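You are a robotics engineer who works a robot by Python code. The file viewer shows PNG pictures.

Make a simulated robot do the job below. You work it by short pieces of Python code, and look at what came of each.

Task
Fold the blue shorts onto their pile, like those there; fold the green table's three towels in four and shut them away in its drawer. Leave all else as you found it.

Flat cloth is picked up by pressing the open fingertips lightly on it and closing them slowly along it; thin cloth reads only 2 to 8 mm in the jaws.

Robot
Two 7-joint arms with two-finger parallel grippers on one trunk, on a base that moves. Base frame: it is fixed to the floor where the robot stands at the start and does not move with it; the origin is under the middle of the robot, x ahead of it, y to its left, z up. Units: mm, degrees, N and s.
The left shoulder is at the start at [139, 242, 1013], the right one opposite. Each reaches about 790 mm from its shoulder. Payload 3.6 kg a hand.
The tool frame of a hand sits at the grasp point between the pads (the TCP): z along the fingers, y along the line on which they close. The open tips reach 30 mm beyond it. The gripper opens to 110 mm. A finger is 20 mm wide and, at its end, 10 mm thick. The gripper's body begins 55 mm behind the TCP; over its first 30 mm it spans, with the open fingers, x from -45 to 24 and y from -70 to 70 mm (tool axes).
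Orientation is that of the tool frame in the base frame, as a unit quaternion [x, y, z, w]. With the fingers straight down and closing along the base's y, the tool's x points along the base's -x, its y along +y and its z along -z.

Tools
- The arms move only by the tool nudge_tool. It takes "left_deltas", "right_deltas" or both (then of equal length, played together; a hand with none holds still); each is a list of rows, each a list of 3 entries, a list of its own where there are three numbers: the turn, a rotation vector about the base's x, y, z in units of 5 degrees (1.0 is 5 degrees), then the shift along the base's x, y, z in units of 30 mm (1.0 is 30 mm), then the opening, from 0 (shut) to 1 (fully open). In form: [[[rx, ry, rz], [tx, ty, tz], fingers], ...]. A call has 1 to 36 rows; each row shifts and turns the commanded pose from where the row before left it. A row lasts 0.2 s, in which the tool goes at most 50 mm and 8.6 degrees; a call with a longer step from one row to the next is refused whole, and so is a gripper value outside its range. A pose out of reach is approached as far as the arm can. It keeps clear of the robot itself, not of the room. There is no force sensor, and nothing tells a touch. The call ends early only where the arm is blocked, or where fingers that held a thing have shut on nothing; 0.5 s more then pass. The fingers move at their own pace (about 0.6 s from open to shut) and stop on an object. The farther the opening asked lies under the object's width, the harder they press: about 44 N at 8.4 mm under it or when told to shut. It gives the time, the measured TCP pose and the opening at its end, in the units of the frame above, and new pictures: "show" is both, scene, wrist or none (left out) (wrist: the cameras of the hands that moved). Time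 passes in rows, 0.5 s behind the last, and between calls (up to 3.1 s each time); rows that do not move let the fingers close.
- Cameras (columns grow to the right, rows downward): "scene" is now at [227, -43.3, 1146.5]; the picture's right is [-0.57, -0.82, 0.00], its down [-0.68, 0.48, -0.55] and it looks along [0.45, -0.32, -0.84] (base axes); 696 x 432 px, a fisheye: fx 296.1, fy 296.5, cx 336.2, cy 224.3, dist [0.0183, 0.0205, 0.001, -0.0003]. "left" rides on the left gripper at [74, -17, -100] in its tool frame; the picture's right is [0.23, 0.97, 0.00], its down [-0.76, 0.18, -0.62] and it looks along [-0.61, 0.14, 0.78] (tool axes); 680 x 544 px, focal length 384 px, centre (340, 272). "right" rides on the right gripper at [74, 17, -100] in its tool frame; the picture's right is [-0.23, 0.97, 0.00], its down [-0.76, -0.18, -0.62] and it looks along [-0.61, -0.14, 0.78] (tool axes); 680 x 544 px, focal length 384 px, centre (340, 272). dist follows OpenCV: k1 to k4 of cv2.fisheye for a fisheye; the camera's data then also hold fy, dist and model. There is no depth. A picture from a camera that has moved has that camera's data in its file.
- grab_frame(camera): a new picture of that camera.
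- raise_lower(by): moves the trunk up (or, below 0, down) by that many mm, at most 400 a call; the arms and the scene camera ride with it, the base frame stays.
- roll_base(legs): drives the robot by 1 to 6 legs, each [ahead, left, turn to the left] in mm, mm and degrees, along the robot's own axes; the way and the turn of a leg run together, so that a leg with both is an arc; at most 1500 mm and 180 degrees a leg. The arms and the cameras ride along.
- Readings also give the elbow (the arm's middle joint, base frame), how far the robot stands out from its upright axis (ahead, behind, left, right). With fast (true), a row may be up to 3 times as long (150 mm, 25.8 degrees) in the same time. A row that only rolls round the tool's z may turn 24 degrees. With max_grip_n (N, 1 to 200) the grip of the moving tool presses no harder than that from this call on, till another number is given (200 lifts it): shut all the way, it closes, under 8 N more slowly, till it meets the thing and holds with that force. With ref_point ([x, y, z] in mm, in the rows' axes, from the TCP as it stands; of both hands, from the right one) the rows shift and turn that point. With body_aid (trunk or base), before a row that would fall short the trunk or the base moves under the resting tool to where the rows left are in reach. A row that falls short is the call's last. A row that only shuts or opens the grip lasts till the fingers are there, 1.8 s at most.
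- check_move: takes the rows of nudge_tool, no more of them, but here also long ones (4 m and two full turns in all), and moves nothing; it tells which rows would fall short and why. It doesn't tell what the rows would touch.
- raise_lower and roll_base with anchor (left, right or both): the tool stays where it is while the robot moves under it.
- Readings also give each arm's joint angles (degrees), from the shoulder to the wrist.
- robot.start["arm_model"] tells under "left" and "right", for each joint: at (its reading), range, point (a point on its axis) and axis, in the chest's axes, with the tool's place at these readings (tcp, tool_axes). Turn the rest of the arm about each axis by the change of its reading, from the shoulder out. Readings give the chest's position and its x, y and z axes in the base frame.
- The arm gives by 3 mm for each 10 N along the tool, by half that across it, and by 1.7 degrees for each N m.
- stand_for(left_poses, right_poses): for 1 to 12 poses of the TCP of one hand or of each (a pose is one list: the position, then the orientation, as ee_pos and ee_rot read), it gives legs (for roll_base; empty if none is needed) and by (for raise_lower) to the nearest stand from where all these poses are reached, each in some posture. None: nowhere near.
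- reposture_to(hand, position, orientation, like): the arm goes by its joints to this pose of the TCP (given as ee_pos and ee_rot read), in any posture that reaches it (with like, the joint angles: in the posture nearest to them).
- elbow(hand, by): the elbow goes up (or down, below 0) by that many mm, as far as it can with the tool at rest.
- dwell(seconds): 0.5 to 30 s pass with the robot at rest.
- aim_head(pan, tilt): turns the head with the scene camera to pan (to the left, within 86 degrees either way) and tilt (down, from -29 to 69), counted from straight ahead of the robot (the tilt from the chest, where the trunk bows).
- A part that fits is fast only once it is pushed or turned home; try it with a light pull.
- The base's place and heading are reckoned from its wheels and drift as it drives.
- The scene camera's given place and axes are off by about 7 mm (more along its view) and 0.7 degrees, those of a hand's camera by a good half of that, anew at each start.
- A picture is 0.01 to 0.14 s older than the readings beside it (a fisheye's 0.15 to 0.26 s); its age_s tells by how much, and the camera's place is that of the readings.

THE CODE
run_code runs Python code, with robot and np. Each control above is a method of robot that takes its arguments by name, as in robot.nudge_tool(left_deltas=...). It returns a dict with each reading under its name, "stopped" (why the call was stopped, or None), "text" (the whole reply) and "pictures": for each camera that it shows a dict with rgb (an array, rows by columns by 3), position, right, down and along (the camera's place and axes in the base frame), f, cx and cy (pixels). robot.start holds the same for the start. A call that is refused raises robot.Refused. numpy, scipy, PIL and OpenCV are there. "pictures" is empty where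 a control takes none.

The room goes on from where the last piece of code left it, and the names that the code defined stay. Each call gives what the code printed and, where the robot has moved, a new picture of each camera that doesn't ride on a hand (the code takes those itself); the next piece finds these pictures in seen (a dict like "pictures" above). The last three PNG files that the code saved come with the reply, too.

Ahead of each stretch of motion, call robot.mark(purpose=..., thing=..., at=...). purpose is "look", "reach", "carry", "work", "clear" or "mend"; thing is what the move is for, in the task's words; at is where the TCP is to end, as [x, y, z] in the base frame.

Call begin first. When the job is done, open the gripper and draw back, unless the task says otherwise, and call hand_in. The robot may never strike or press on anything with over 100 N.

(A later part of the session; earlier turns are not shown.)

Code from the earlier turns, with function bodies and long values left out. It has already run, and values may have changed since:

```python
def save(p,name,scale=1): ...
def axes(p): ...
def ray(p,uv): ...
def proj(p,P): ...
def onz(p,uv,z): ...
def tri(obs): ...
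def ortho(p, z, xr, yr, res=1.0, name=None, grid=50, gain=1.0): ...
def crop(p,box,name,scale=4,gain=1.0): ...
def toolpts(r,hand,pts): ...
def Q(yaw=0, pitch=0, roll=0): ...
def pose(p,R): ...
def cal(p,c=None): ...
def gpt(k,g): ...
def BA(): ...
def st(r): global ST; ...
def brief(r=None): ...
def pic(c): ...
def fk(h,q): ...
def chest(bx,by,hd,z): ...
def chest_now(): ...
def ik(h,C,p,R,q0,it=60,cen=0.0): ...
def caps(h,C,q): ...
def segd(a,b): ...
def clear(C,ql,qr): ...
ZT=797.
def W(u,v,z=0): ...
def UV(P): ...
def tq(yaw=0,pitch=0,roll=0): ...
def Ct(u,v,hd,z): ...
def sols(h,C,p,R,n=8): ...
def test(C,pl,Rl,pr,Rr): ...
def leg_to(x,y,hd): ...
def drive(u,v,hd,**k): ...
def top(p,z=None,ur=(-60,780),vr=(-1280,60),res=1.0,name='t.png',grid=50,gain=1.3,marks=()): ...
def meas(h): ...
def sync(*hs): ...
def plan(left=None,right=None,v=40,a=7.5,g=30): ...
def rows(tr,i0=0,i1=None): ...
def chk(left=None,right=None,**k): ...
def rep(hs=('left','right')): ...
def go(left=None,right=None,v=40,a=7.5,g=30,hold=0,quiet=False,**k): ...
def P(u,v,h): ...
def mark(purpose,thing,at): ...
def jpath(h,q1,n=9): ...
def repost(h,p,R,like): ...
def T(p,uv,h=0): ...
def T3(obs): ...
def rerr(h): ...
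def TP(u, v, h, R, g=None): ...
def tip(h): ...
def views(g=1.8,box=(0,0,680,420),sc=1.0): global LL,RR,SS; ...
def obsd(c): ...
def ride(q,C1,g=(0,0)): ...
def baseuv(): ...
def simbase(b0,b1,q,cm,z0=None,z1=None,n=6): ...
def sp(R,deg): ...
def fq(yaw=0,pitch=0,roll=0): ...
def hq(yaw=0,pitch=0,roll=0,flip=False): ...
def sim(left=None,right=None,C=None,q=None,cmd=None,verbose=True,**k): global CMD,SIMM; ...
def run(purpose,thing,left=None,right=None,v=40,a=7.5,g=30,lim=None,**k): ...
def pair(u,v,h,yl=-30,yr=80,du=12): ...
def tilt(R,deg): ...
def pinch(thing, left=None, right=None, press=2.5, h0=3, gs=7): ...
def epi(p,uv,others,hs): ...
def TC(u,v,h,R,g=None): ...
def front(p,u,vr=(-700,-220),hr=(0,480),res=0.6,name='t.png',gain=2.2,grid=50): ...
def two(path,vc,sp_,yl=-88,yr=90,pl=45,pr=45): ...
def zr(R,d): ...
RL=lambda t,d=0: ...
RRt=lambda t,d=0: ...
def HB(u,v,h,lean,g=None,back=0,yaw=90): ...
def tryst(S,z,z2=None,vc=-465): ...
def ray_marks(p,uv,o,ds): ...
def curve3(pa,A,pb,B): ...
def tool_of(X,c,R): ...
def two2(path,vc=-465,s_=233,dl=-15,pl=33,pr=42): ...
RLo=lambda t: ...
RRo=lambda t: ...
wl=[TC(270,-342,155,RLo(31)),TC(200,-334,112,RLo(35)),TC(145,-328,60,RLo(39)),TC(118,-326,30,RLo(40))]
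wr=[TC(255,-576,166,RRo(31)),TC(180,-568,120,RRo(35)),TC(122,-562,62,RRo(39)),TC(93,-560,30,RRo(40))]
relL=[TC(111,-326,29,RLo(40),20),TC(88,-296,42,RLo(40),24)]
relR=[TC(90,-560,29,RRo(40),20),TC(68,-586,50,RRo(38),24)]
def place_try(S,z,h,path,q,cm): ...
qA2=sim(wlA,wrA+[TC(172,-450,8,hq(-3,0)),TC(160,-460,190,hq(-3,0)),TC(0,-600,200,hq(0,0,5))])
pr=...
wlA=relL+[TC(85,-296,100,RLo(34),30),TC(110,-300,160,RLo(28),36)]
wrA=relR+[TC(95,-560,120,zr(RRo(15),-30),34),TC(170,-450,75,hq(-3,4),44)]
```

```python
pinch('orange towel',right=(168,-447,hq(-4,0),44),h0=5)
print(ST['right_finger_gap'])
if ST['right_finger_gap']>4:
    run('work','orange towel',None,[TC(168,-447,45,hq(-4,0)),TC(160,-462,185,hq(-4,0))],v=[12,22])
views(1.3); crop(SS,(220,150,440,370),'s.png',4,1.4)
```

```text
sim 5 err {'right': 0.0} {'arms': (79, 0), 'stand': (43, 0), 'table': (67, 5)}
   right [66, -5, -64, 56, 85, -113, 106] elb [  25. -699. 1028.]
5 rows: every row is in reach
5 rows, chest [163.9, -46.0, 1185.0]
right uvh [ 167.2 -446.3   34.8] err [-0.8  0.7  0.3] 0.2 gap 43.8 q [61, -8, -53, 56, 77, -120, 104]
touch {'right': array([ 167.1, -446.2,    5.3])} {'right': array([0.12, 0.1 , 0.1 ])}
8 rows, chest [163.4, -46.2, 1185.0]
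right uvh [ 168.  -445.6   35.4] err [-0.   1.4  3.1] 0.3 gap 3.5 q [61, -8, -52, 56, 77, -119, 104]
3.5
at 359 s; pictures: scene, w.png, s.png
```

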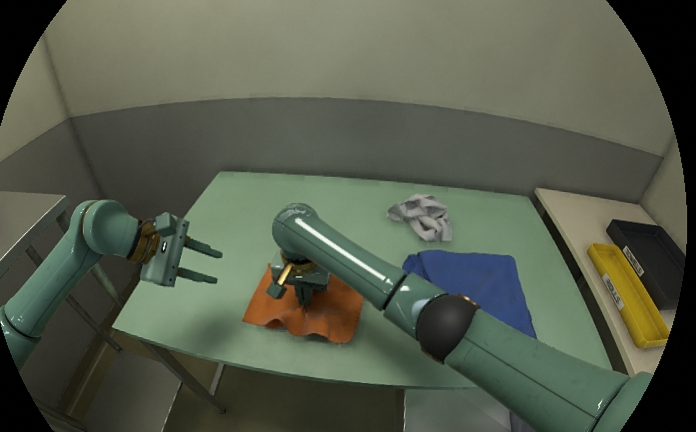

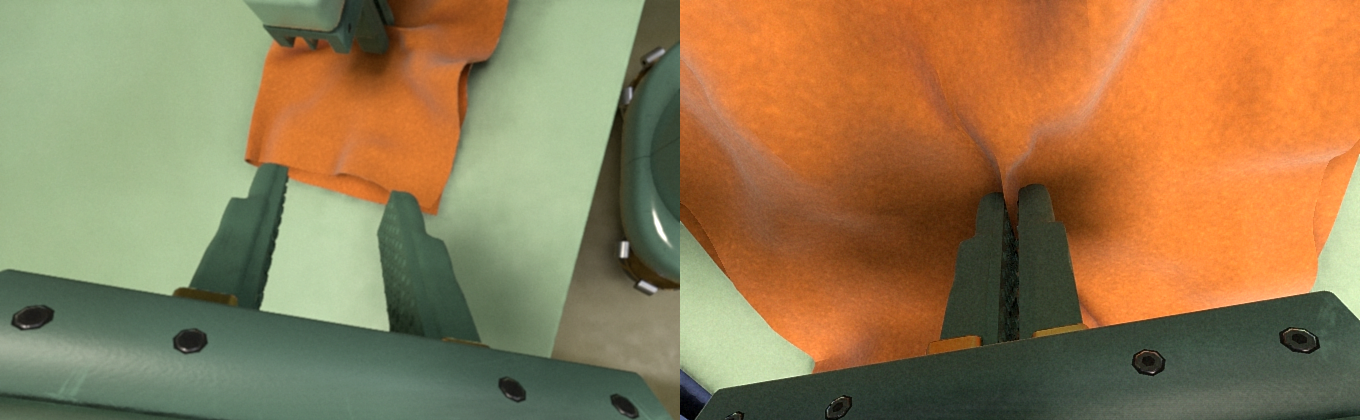

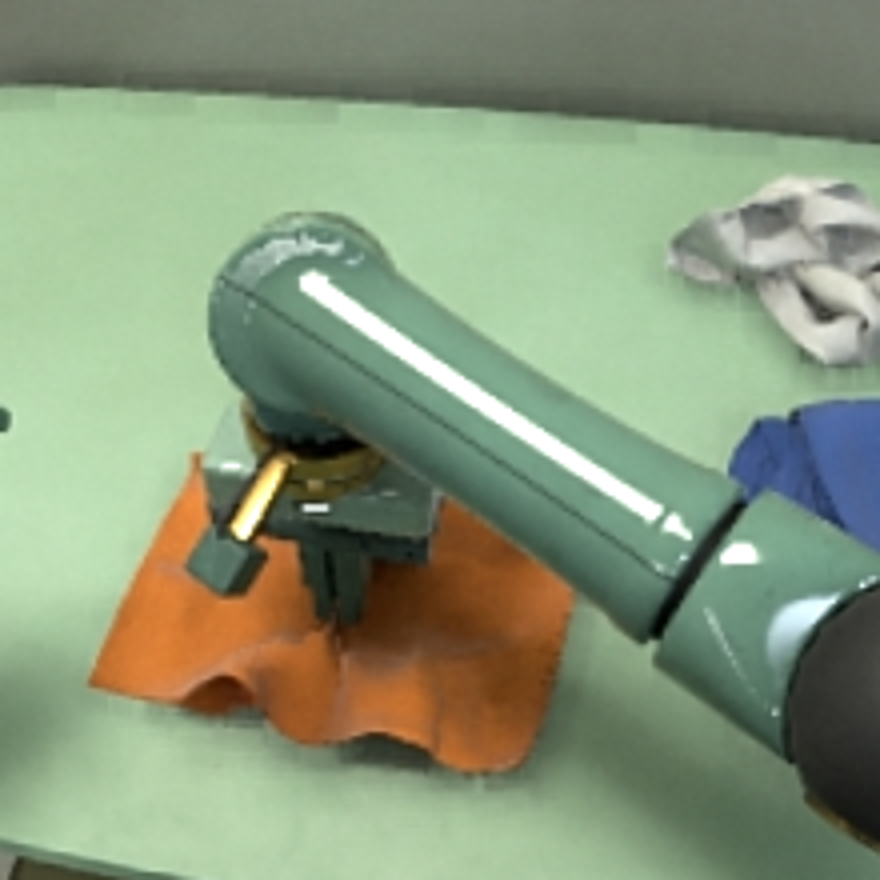

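```python
Rc=hq(-4,0)
mark('mend','orange towel',TP(168,-446,0,Rc)[0])
go(None,[TP(168,-446,4,Rc,44),TP(168,-446,16,Rc,50),TP(168,-446,16,Rc,64),TP(168,-446,0,Rc,64)],v=[8,10,10,7],g=[12,20,20,20])
print(tip('right')); R1=pic('left')
go(None,[TP(168,-446,-1,Rc,56),(None,None,0)],g=6,hold=1)
print(ST['right_finger_gap'],tip('right'))
views(1.3); crop(SS,(220,150,440,370),'s.png',4,1.4); crop(R1,(200,0,560,260),'c1.png',2,1.3)
```

```text
8 rows, chest [163.4, -46.7, 1185.3]
right uvh [ 167.8 -444.9   35. ] err [-0.2  1.1  5.5] 0.5 gap 63.8 q [61, -8, -53, 55, 76, -119, 104]
[ 167.9 -444.9    5.5]
12 rows, chest [163.4, -46.6, 1185.1]
right uvh [ 168.  -443.6   34.8] err [-0.   2.4  6.3] 0.6 gap 6.2 q [61, -9, -52, 55, 76, -119, 104]
6.2 [ 168.  -443.6    5.3]
at 369 s; pictures: scene, w.png, s.png, c1.png
```

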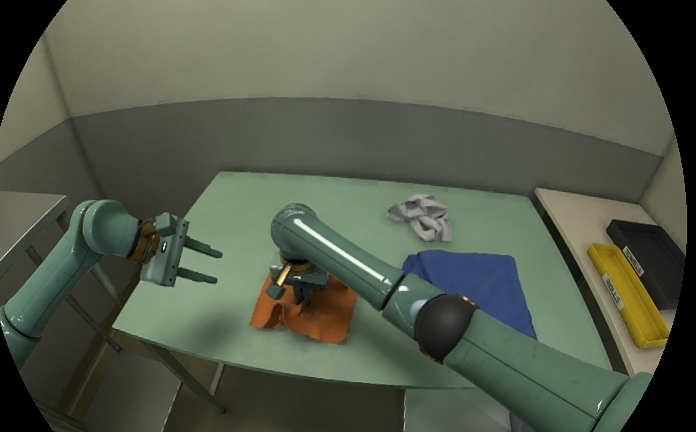

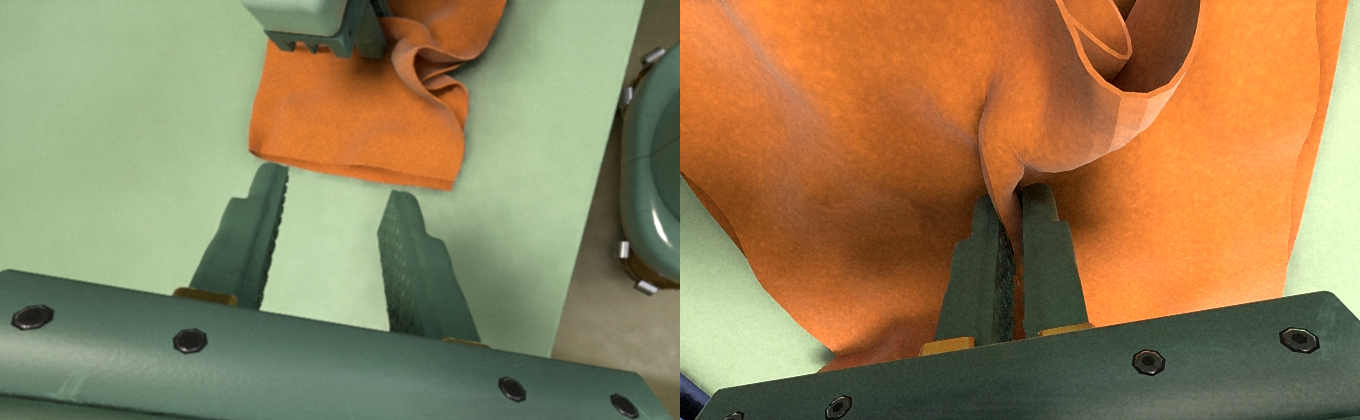

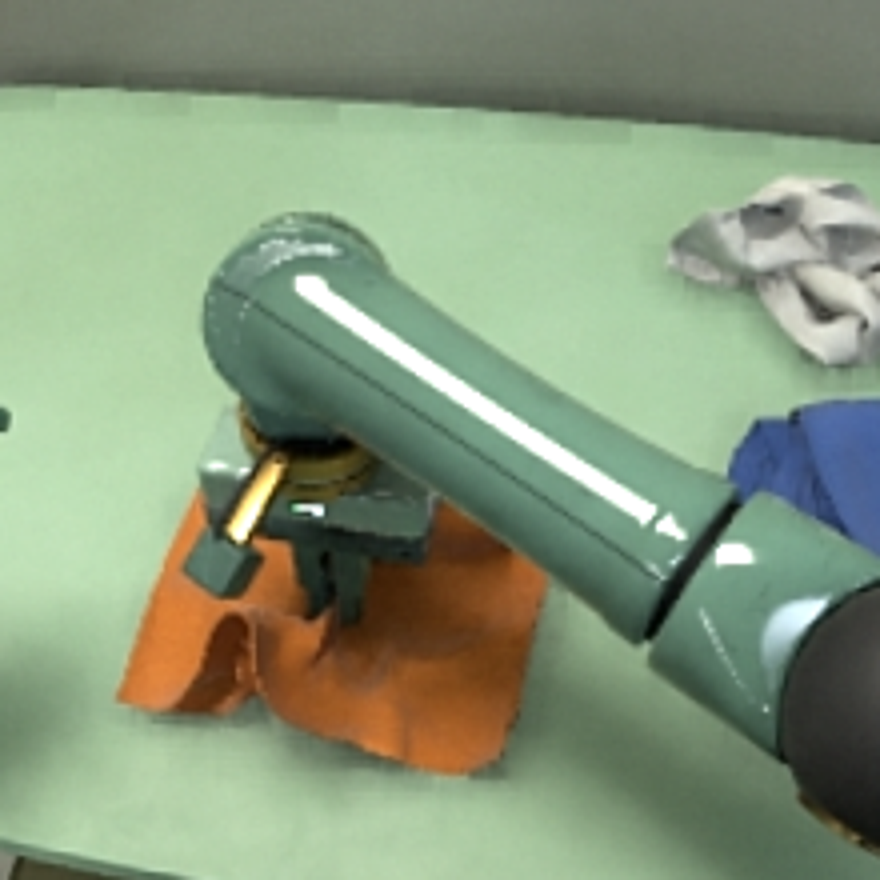

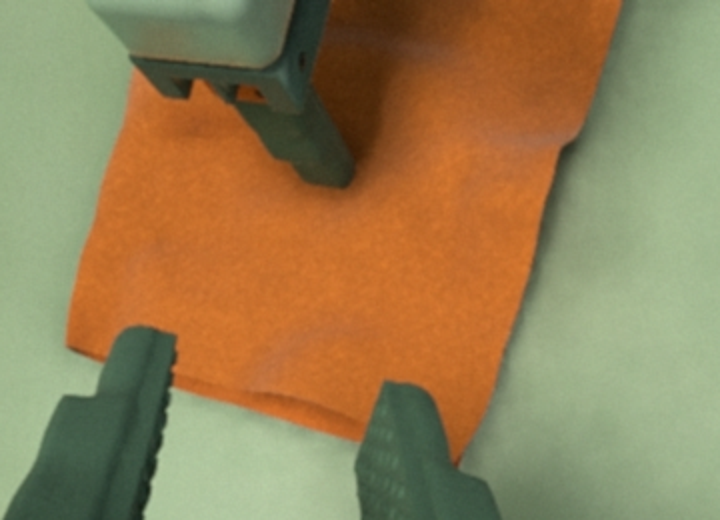

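```python
run('work','orange towel',None,[TC(168,-446,45,hq(-4,0)),TC(150,-470,185,hq(-4,0))],v=[12,22])
print(ST['right_finger_gap'])
views(1.3); crop(SS,(220,130,440,350),'s.png',4,1.4)
```

```text
sim 11 err {'right': 0.0} {'arms': (80, 5), 'stand': (44, 11), 'table': (62, 0)}
   right [92, 6, -77, 77, 125, -125, 129] elb [  80. -747. 1156.]
11 rows: every row is in reach
11 rows, chest [164.7, -46.0, 1184.8]
right uvh [ 149.7 -469.9  212.8] err [-0.3  0.1 -1.7] 0.1 gap 3.4 q [85, 4, -67, 78, 124, -138, 137]
3.4
at 372 s; pictures: scene, w.png, s.png
```

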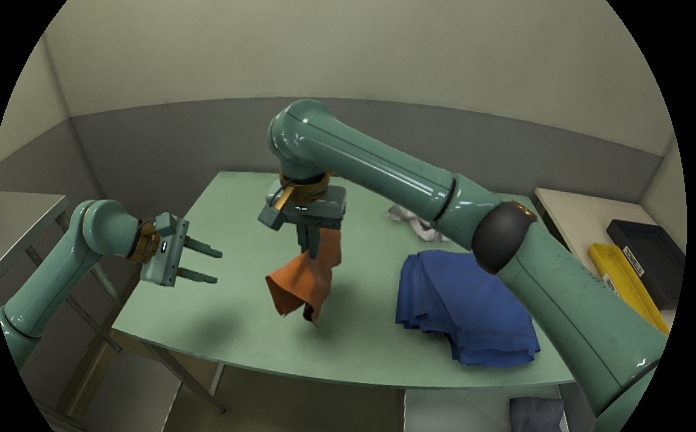

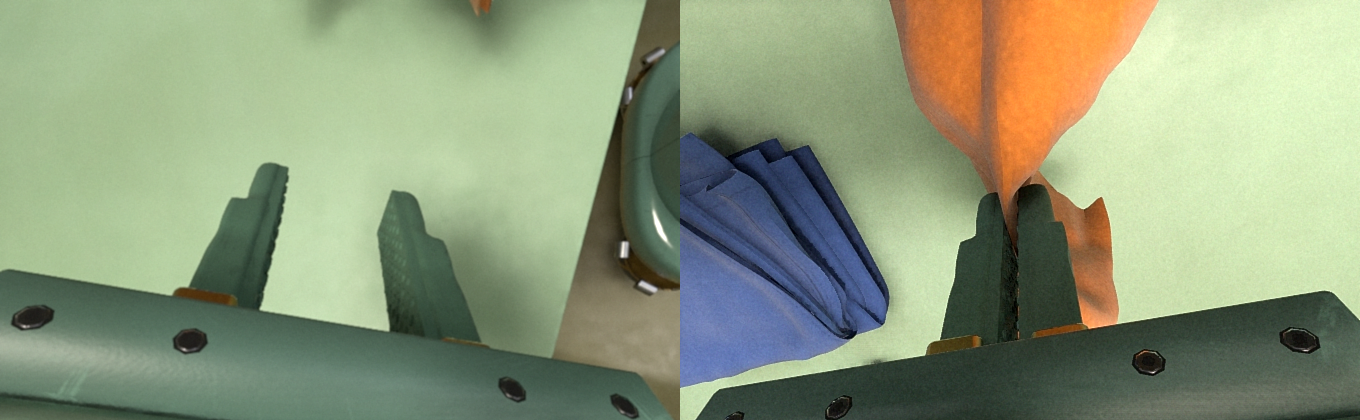

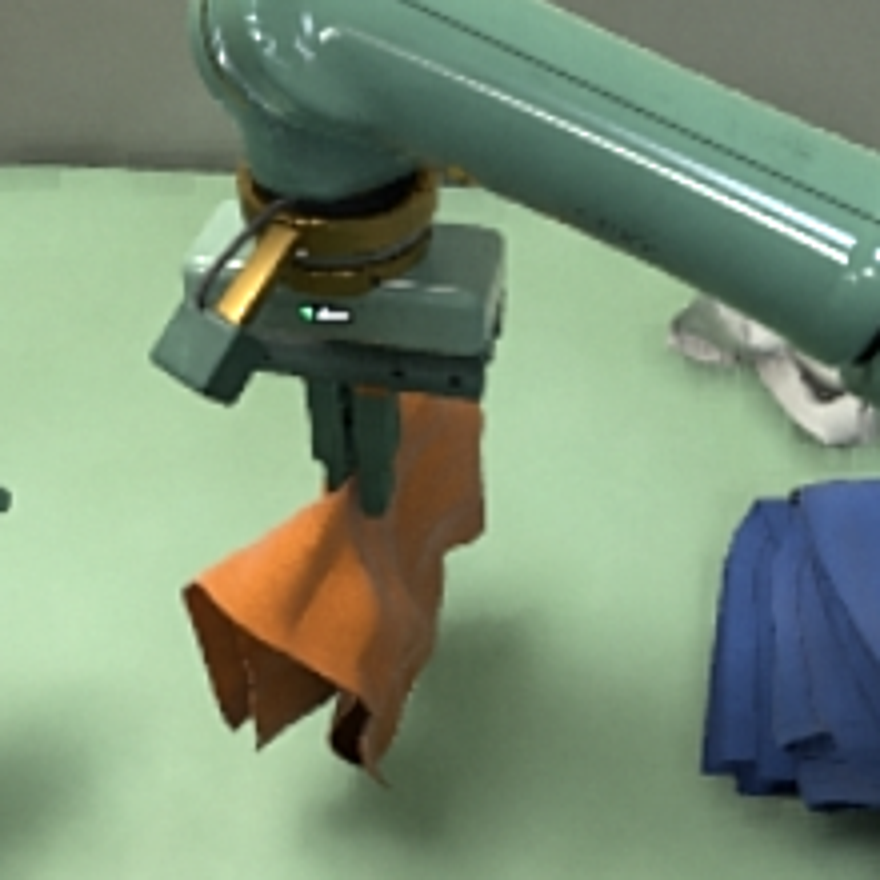

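```python
run('look','orange towel',[TC(120,-300,130,hq(-84,80,0,1),50)],None)
print(ST['right_finger_gap'],UV(np.array(ST['left_elbow'])))
views(1.3); crop(SS,(250,210,370,340),'s.png',7,1.5); crop(LL,(120,0,600,300),'c1.png',2.5,1.3)
```

```text
sim 8 err {'left': 0.0} {'arms': (114, 0), 'stand': (42, 0), 'table': (100, 8)}
   left [50, 39, -41, 64, -79, 103, -126] elb [-187. -119. 1007.]
8 rows: every row is in reach
8 rows, chest [164.4, -46.1, 1184.9]
left uvh [ 115.1 -271.9  134.8] err [-1.9 -0.8 -0.3] 0.1 gap 49.9 q [49, 38, -38, 64, -82, 104, -126]
3.4 [-189.61311704 -122.4903092  1000.9       ]
at 375 s; pictures: scene, w.png, s.png, c1.png
```

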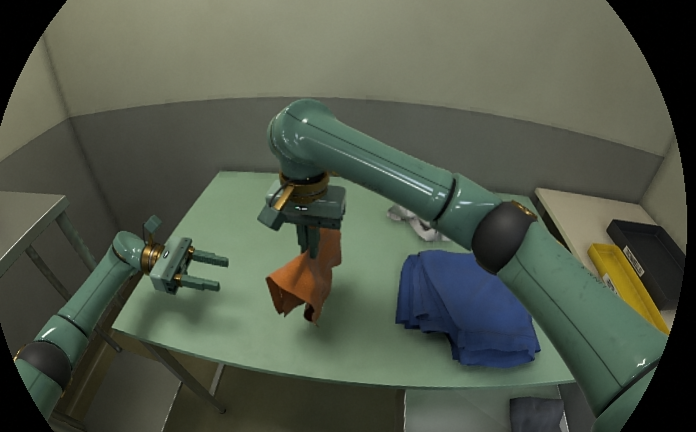

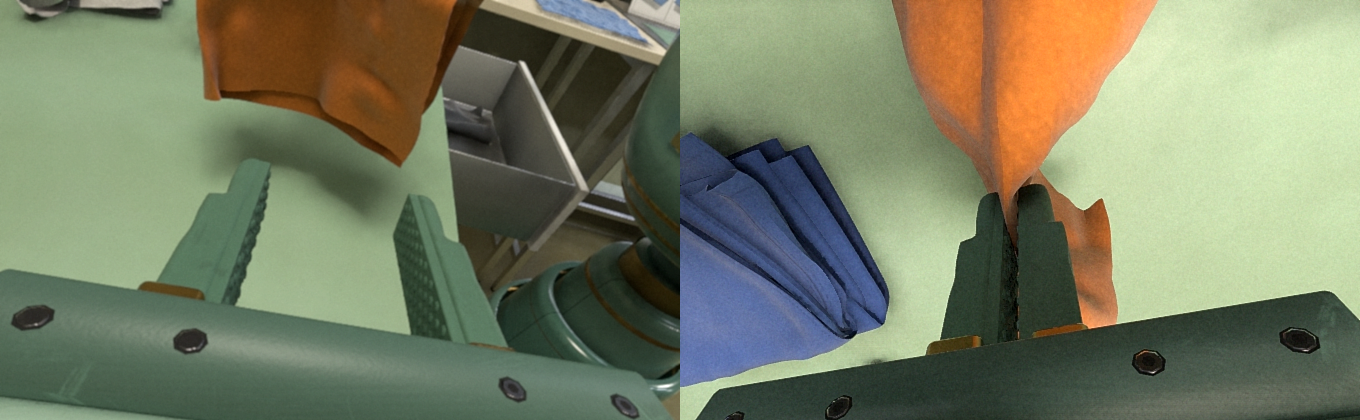

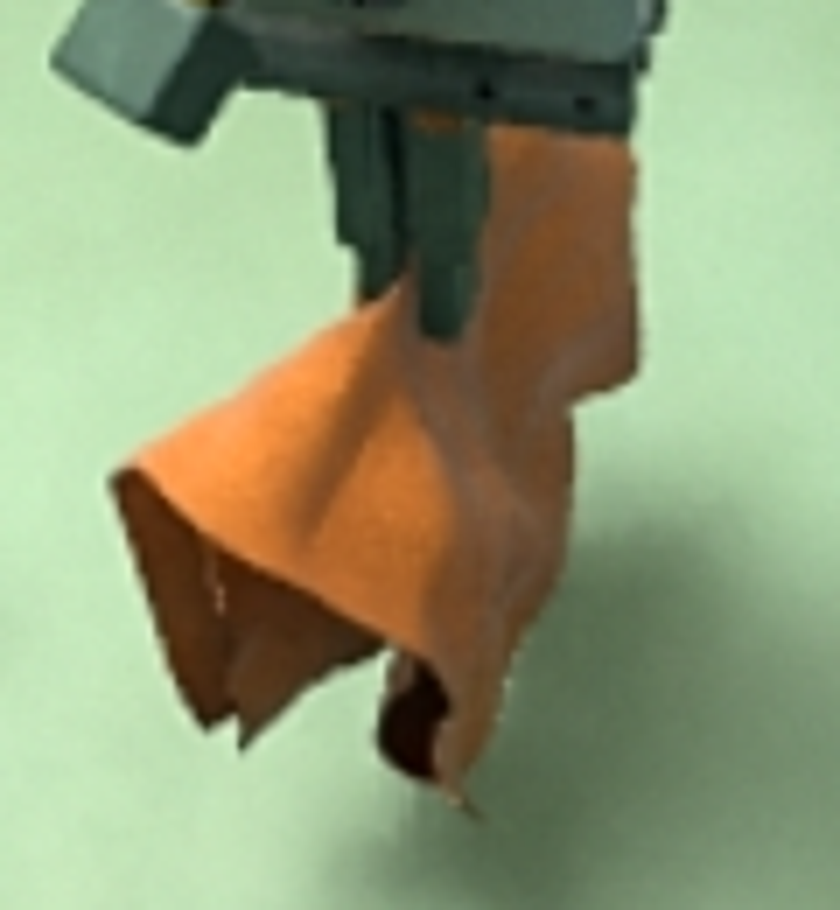

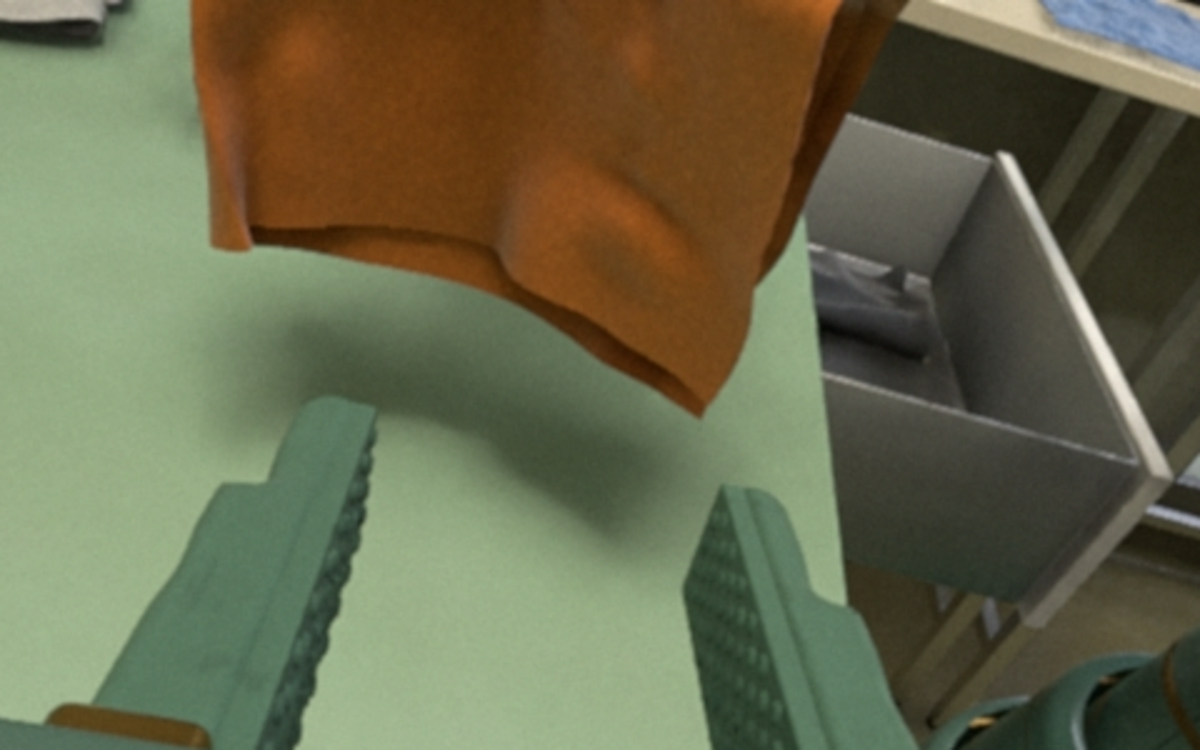

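```python
run('carry','orange towel',None,[TC(-15,-540,190,hq(20,0,8))],v=22,a=4)
mark('carry','orange towel',P(-98,-722,150))
r=drive(-388,-594,-10); sync(); print(r['stopped'],baseuv(),tip('left'),tip('right'),ST['right_finger_gap'])
r=st(robot.aim_head(pan=0,tilt=52)); sync()
views(1.3); top(SS,ZT,(-300,720),(-1250,60),1.2,'t.png',gain=1.2)
```

```text
sim 9 err {'right': 0.1} {'body': (72, 9), 'stand': (64, 0), 'table': (100, 9)}
   right [98, 24, -85, 126, 125, -104, 127] elb [  86. -843. 1182.]
9 rows: every row is in reach
9 rows, chest [164.7, -46.1, 1184.6]
right uvh [ -13.5 -543.8  218.3] err [ 0.1  0.  -0.9] 0.4 gap 3.4 q [79, 20, -67, 126, 133, -133, 142]
leg [-39.5  -8.2 -22.5] want [ 74.7 -72.5] -4.5 got [77.6, -75.1, -5.0]
None (np.float64(-385.3855735625605), np.float64(-596.9104871669256), -10.5) [ 154.8 -516.6  121.1] [ -62.4 -684.   188.5] 3.4
at 381 s; pictures: scene, w.png, s.png, t.png
```

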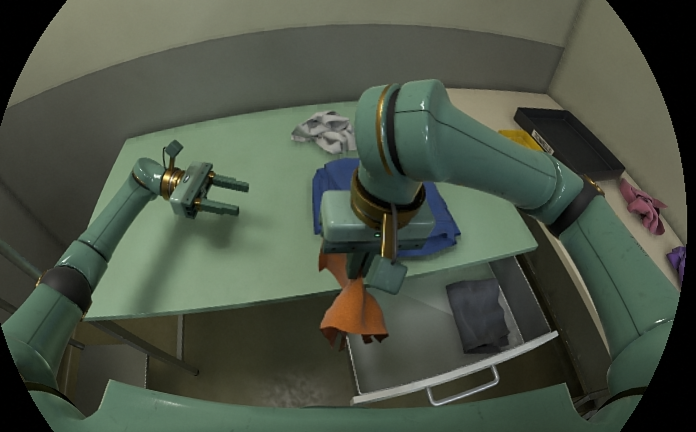

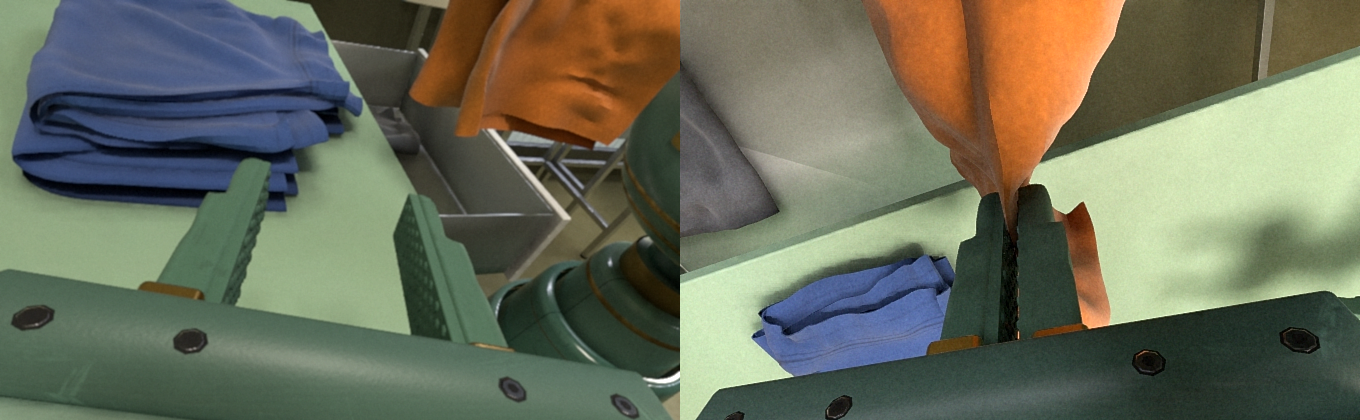

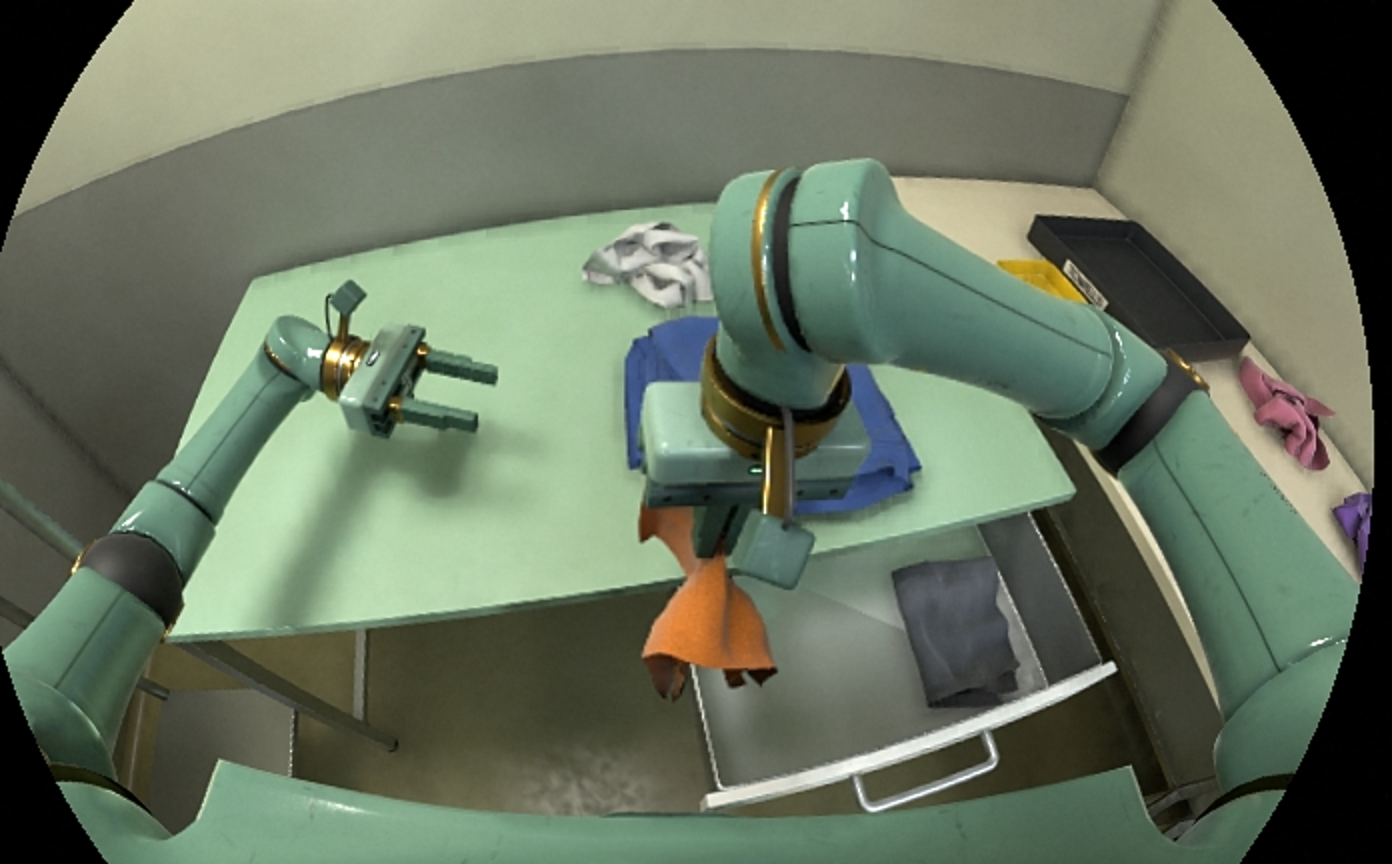

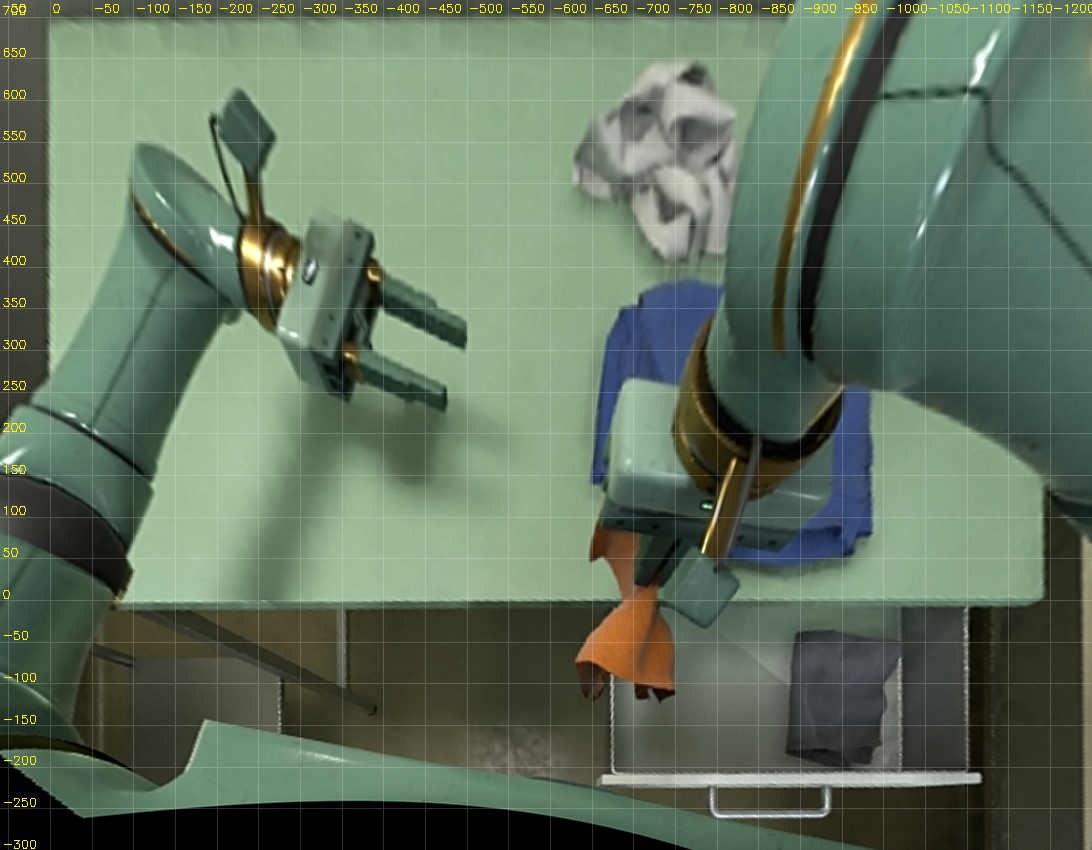

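```python
crop(SS,(300,240,410,360),'c1.png',8,1.5); crop(LL,(380,0,680,180),'c2.png',4,1.3)
for a,b in(((338,351),(592,148)),((331,347),(608,144)),((320,272),(455,136))): print(T3([(SS,a),(LL,b)]))
print(T3([(RR,(403,203)),(LL,(455,136))]),T3([(RR,(272,160)),(LL,(410,96))]))
for h in (55,70): print(T(SS,[(380,343),(366,343),(388,336)],h).tolist())
print('walls',T(SS,[(347,335),(359,392),(352,399),(556,332)],-24).tolist(),T(LL,[(440,214),(557,214)],-25).tolist(),'edge',T(SS,[(300,293),(450,268)],3).tolist(),T(RR,[(0,277),(400,145)],3).tolist(),T(LL,[(412,190),(340,60)],3).tolist())
```

```text
(array([-139.5, -649.3,   82.6]), [1.3, 1.3])
(array([-135.3, -638.2,   94.9]), [0.3, 0.3])
(array([   6.3, -647.4,   81.4]), [5.9, 5.9])
(array([   8.6, -644.3,   83.8]), [5.9, 5.9]) (array([ -19.2, -735.8,   55.7]), [29.2, 29.2])
[[-134.4, -719.5], [-129.5, -697.0], [-125.5, -735.6]]
[[-137.8, -716.5], [-133.1, -694.7], [-129.2, -732.1]]
walls [[-88.0, -676.8], [-200.1, -676.4], [-210.2, -661.6], [-208.6, -1134.9]] [[-41.8, -680.3], [-209.6, -680.1]] edge [[4.0, -600.6], [-1.5, -919.6]] [[-5.2, -993.0], [-4.0, -619.2]] [[2.3, -685.0], [1.9, -981.3]]
at 381 s; pictures: c1.png, c2.png
```

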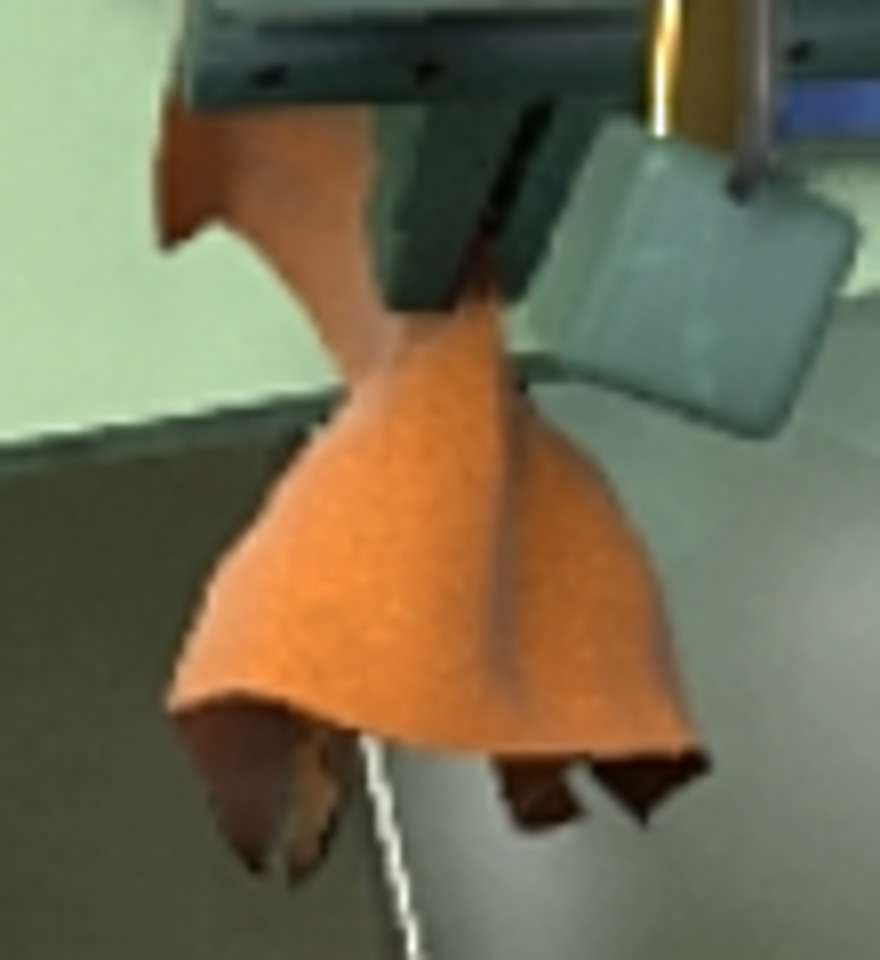

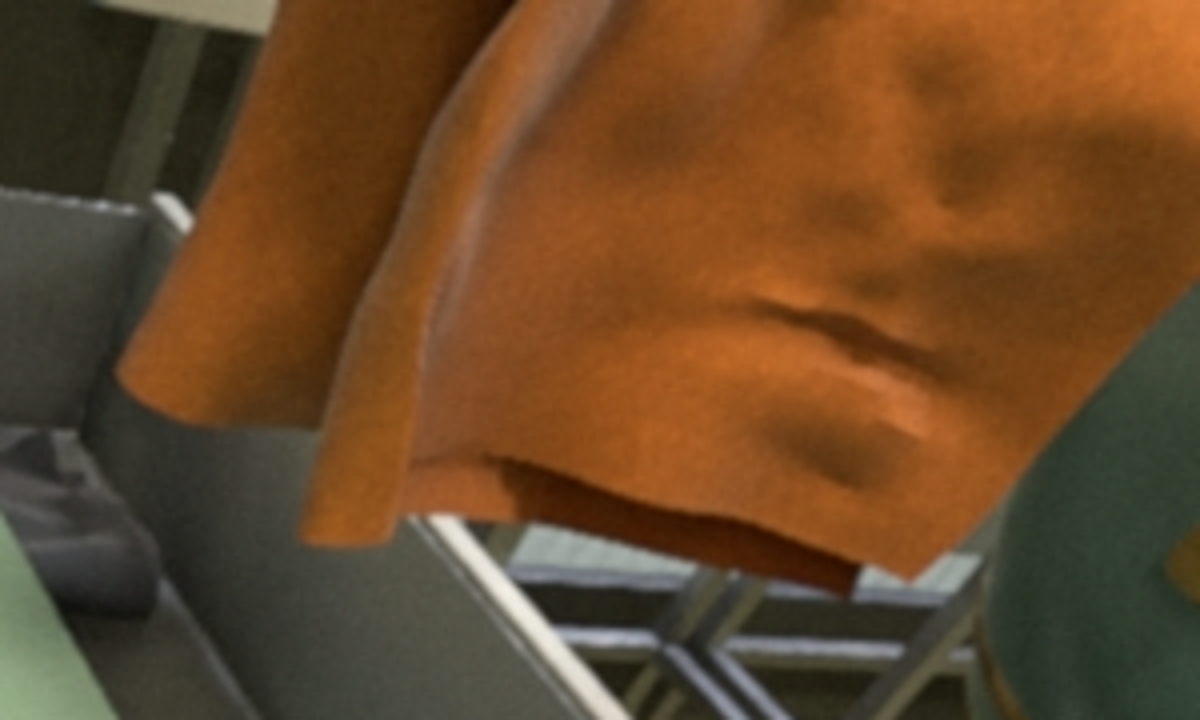

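```python
wr=[TC(-97,-735,140,hq(-1,0,13)),TC(-98,-745,8,hq(0,0,18)),TC(-95,-778,-24,hq(0,0,26)),TC(-90,-825,-55,hq(0,0,34))]
run('carry','orange towel',None,wr,v=[22,24,16,18],a=5)
print(ST['right_finger_gap']); views(1.2); crop(SS,(320,250,520,410),'s.png',6,1.5)
```

```text
sim 16 err {'right': 0.1} {'body': (66, 2), 'table': (46, 16), 'drawerfront': (51, 16), 'dleft': (62, 10), 'dfloor': (91, 16)}
   right [36, 58, -64, 111, 98, -64, 45] elb [ -309. -1111.  1019.]
16 rows: every row is in reach
16 rows, chest [128.7, -80.4, 1185.0]
right uvh [ -90.3 -841.4  -30.8] err [-0.3  0.1 -0.3] 0.5 gap 3.4 q [9, 38, -23, 112, 96, -98, 49]
3.4
at 385 s; pictures: scene, w.png, s.png
```

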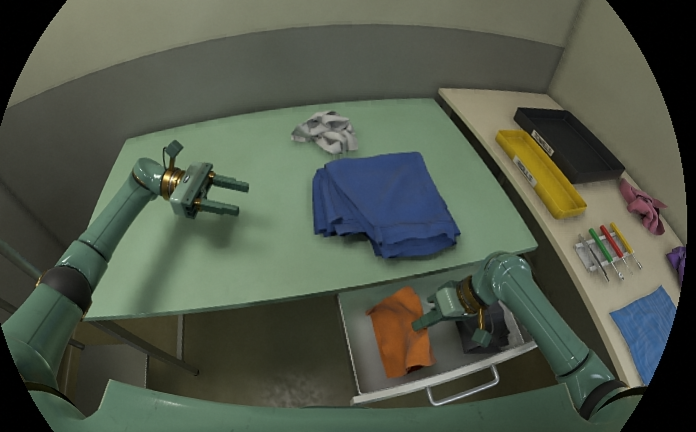

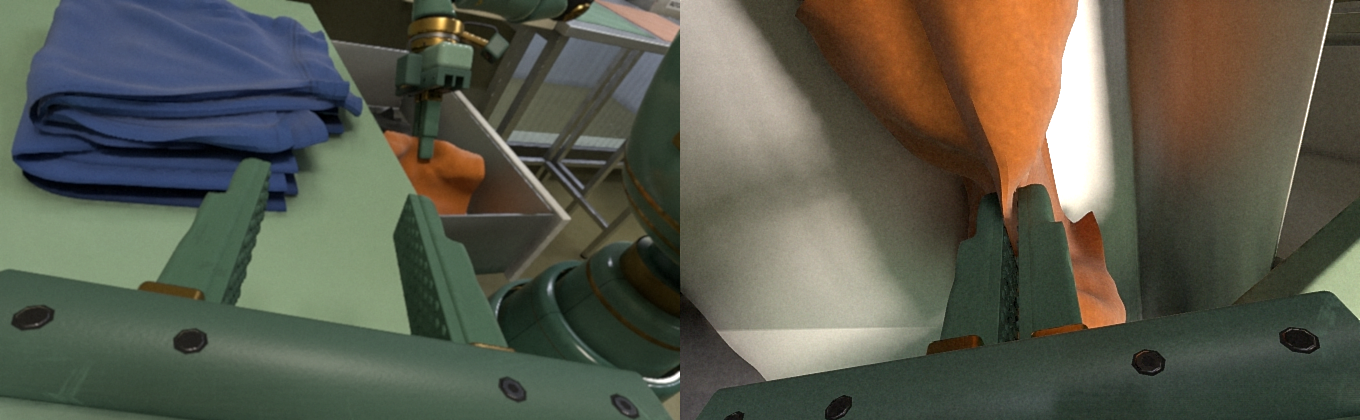

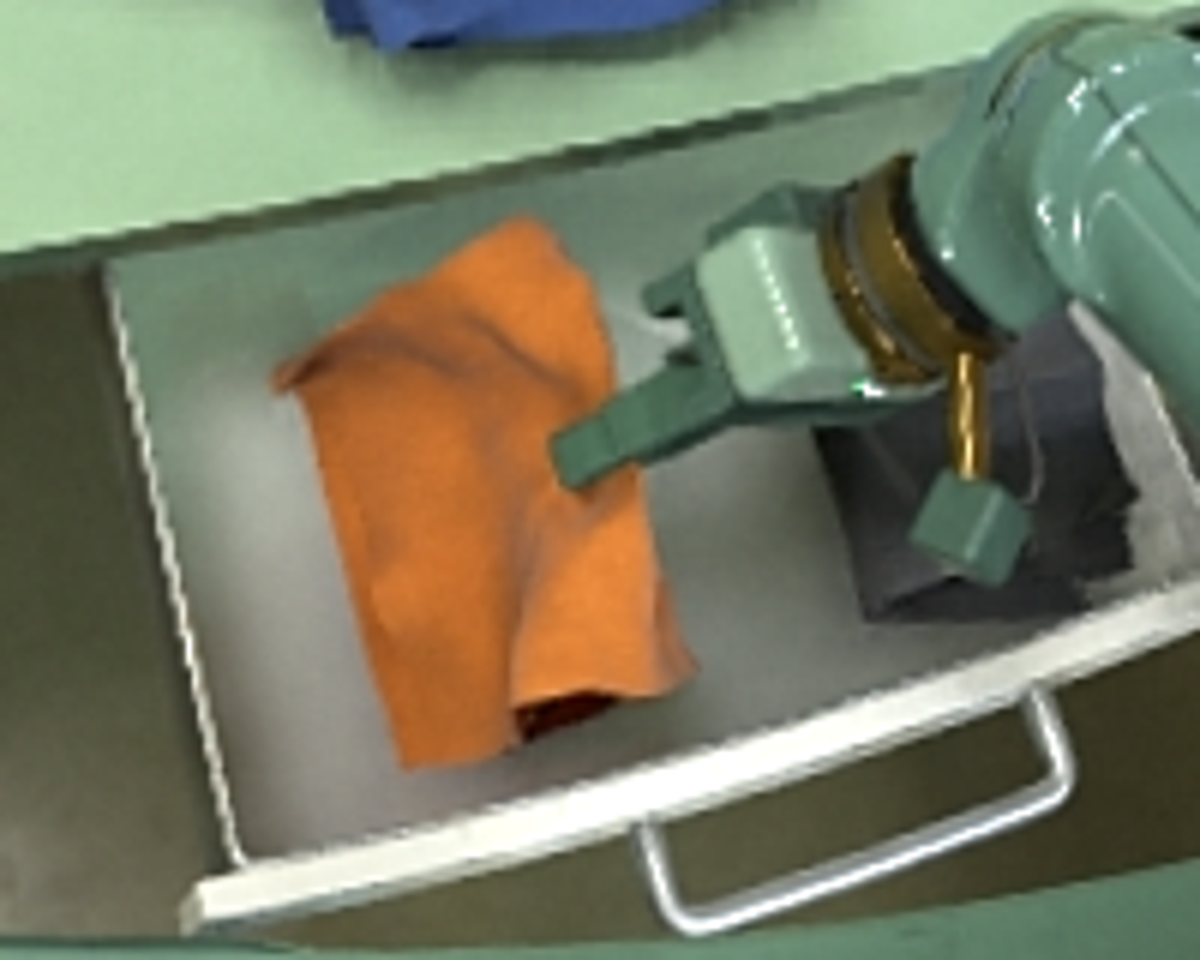

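```python
wr=[TC(-86,-872,-72,hq(0,0,39)),TC(-82,-900,-102,hq(0,0,41))]
run('carry','orange towel',None,wr,v=[16,13],a=5)
print(ST['right_finger_gap'],UV(np.array(ST['right_elbow']))); views(1.2); crop(SS,(340,250,500,400),'s.png',7,1.5)
```

```text
sim 7 err {'right': 0.0} {'bench': (103, 7), 'table': (34, 7), 'drawerfront': (8, 7), 'dright': (67, 7), 'dfloor': (43, 7)}
   right [10, 39, -18, 89, 109, -96, 24] elb [ -361. -1042.   936.]
7 rows: every row is in reach
7 rows, chest [129.0, -80.6, 1184.2]
right uvh [ -82.  -919.2  -79.6] err [0.  0.2 0.1] 0.4 gap 3.4 q [9, 38, -16, 90, 108, -97, 25]
3.4 [ -364.06620268 -1036.97985036   931.        ]
at 387 s; pictures: scene, w.png, s.png
```

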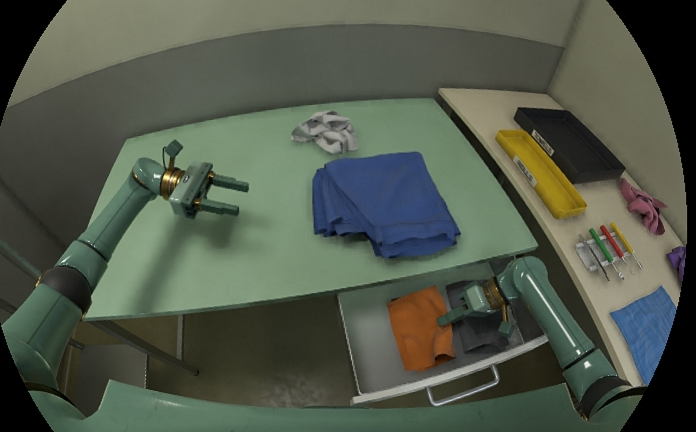

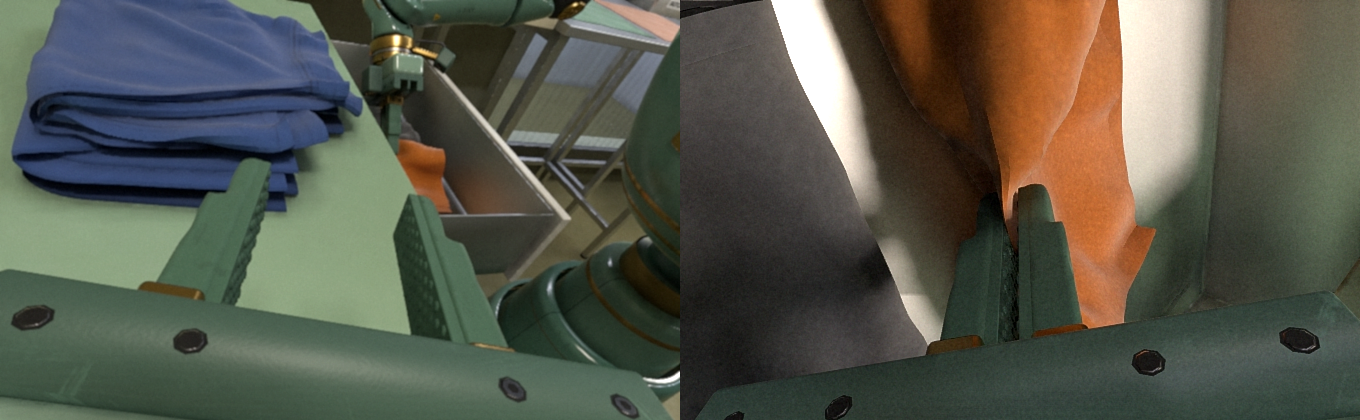

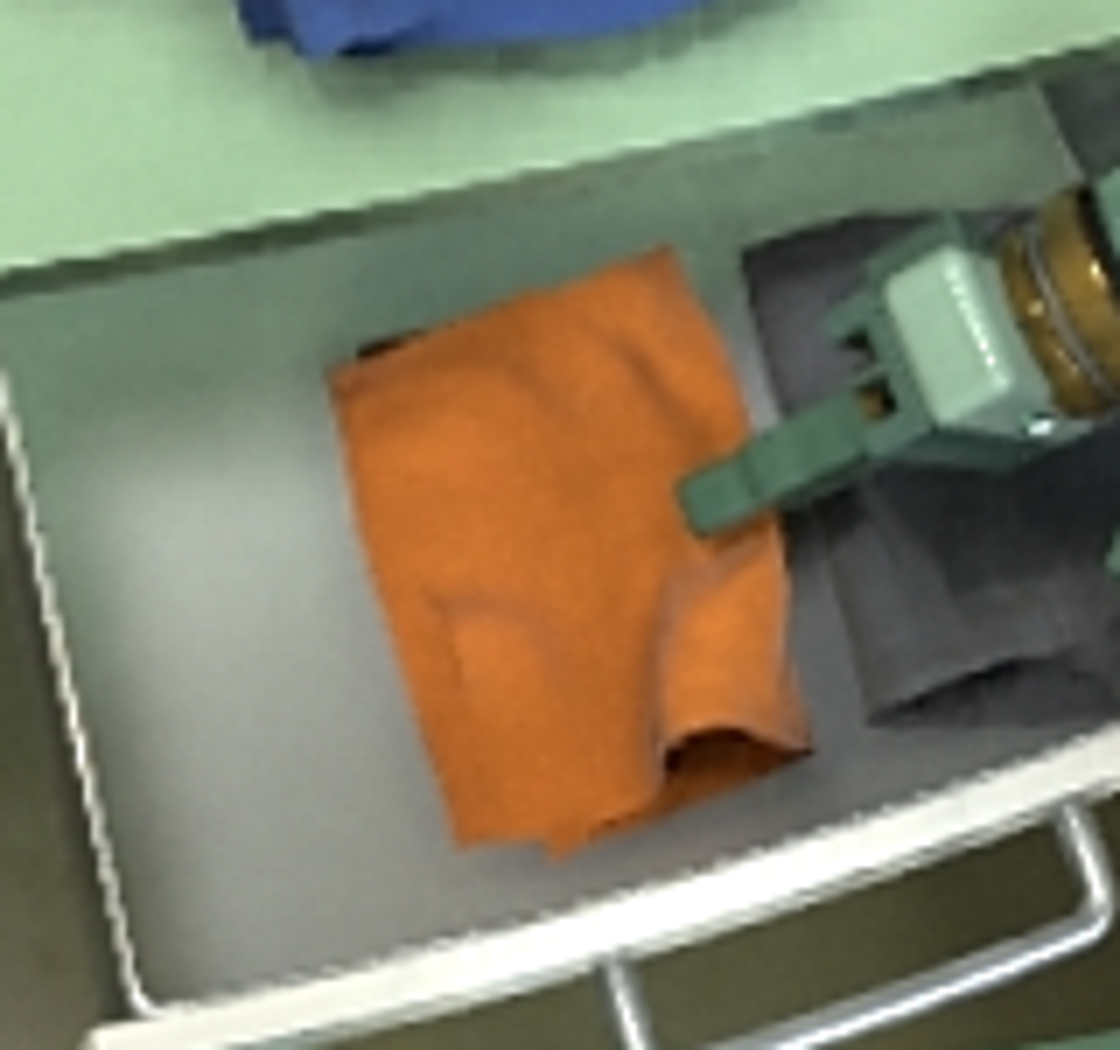

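```python
wr=[TC(-76,-926,-108,hq(3,0,41))]
run('carry','orange towel',None,wr,v=[10],a=5)
print(ST['right_finger_gap'],tip('right'),rerr('right')); views(1.2); crop(SS,(380,275,480,385),'s.png',10,1.5); top(SS,ZT-122,(-230,50),(-1000,-680),0.35,'t.png',gain=1.5)
```

```text
sim 3 err {'right': 0.0} {'bench': (77, 3), 'table': (23, 3), 'trays': (104, 3), 'drawerfront': (8, 0), 'dright': (44, 3), 'dfloor': (37, 3)}
   right [14, 39, -18, 82, 112, -101, 20] elb [ -345. -1043.   936.]
3 rows: every row is in reach
3 rows, chest [129.0, -80.5, 1184.2]
right uvh [ -75.9 -945.3  -85.7] err [-0.9  0.   0. ] 0.2 gap 3.4 q [13, 39, -17, 83, 112, -102, 20]
3.4 [ -76.8 -926.  -108. ] [-0.03 -0.23 -0.01]
at 388 s; pictures: scene, w.png, s.png, t.png
```

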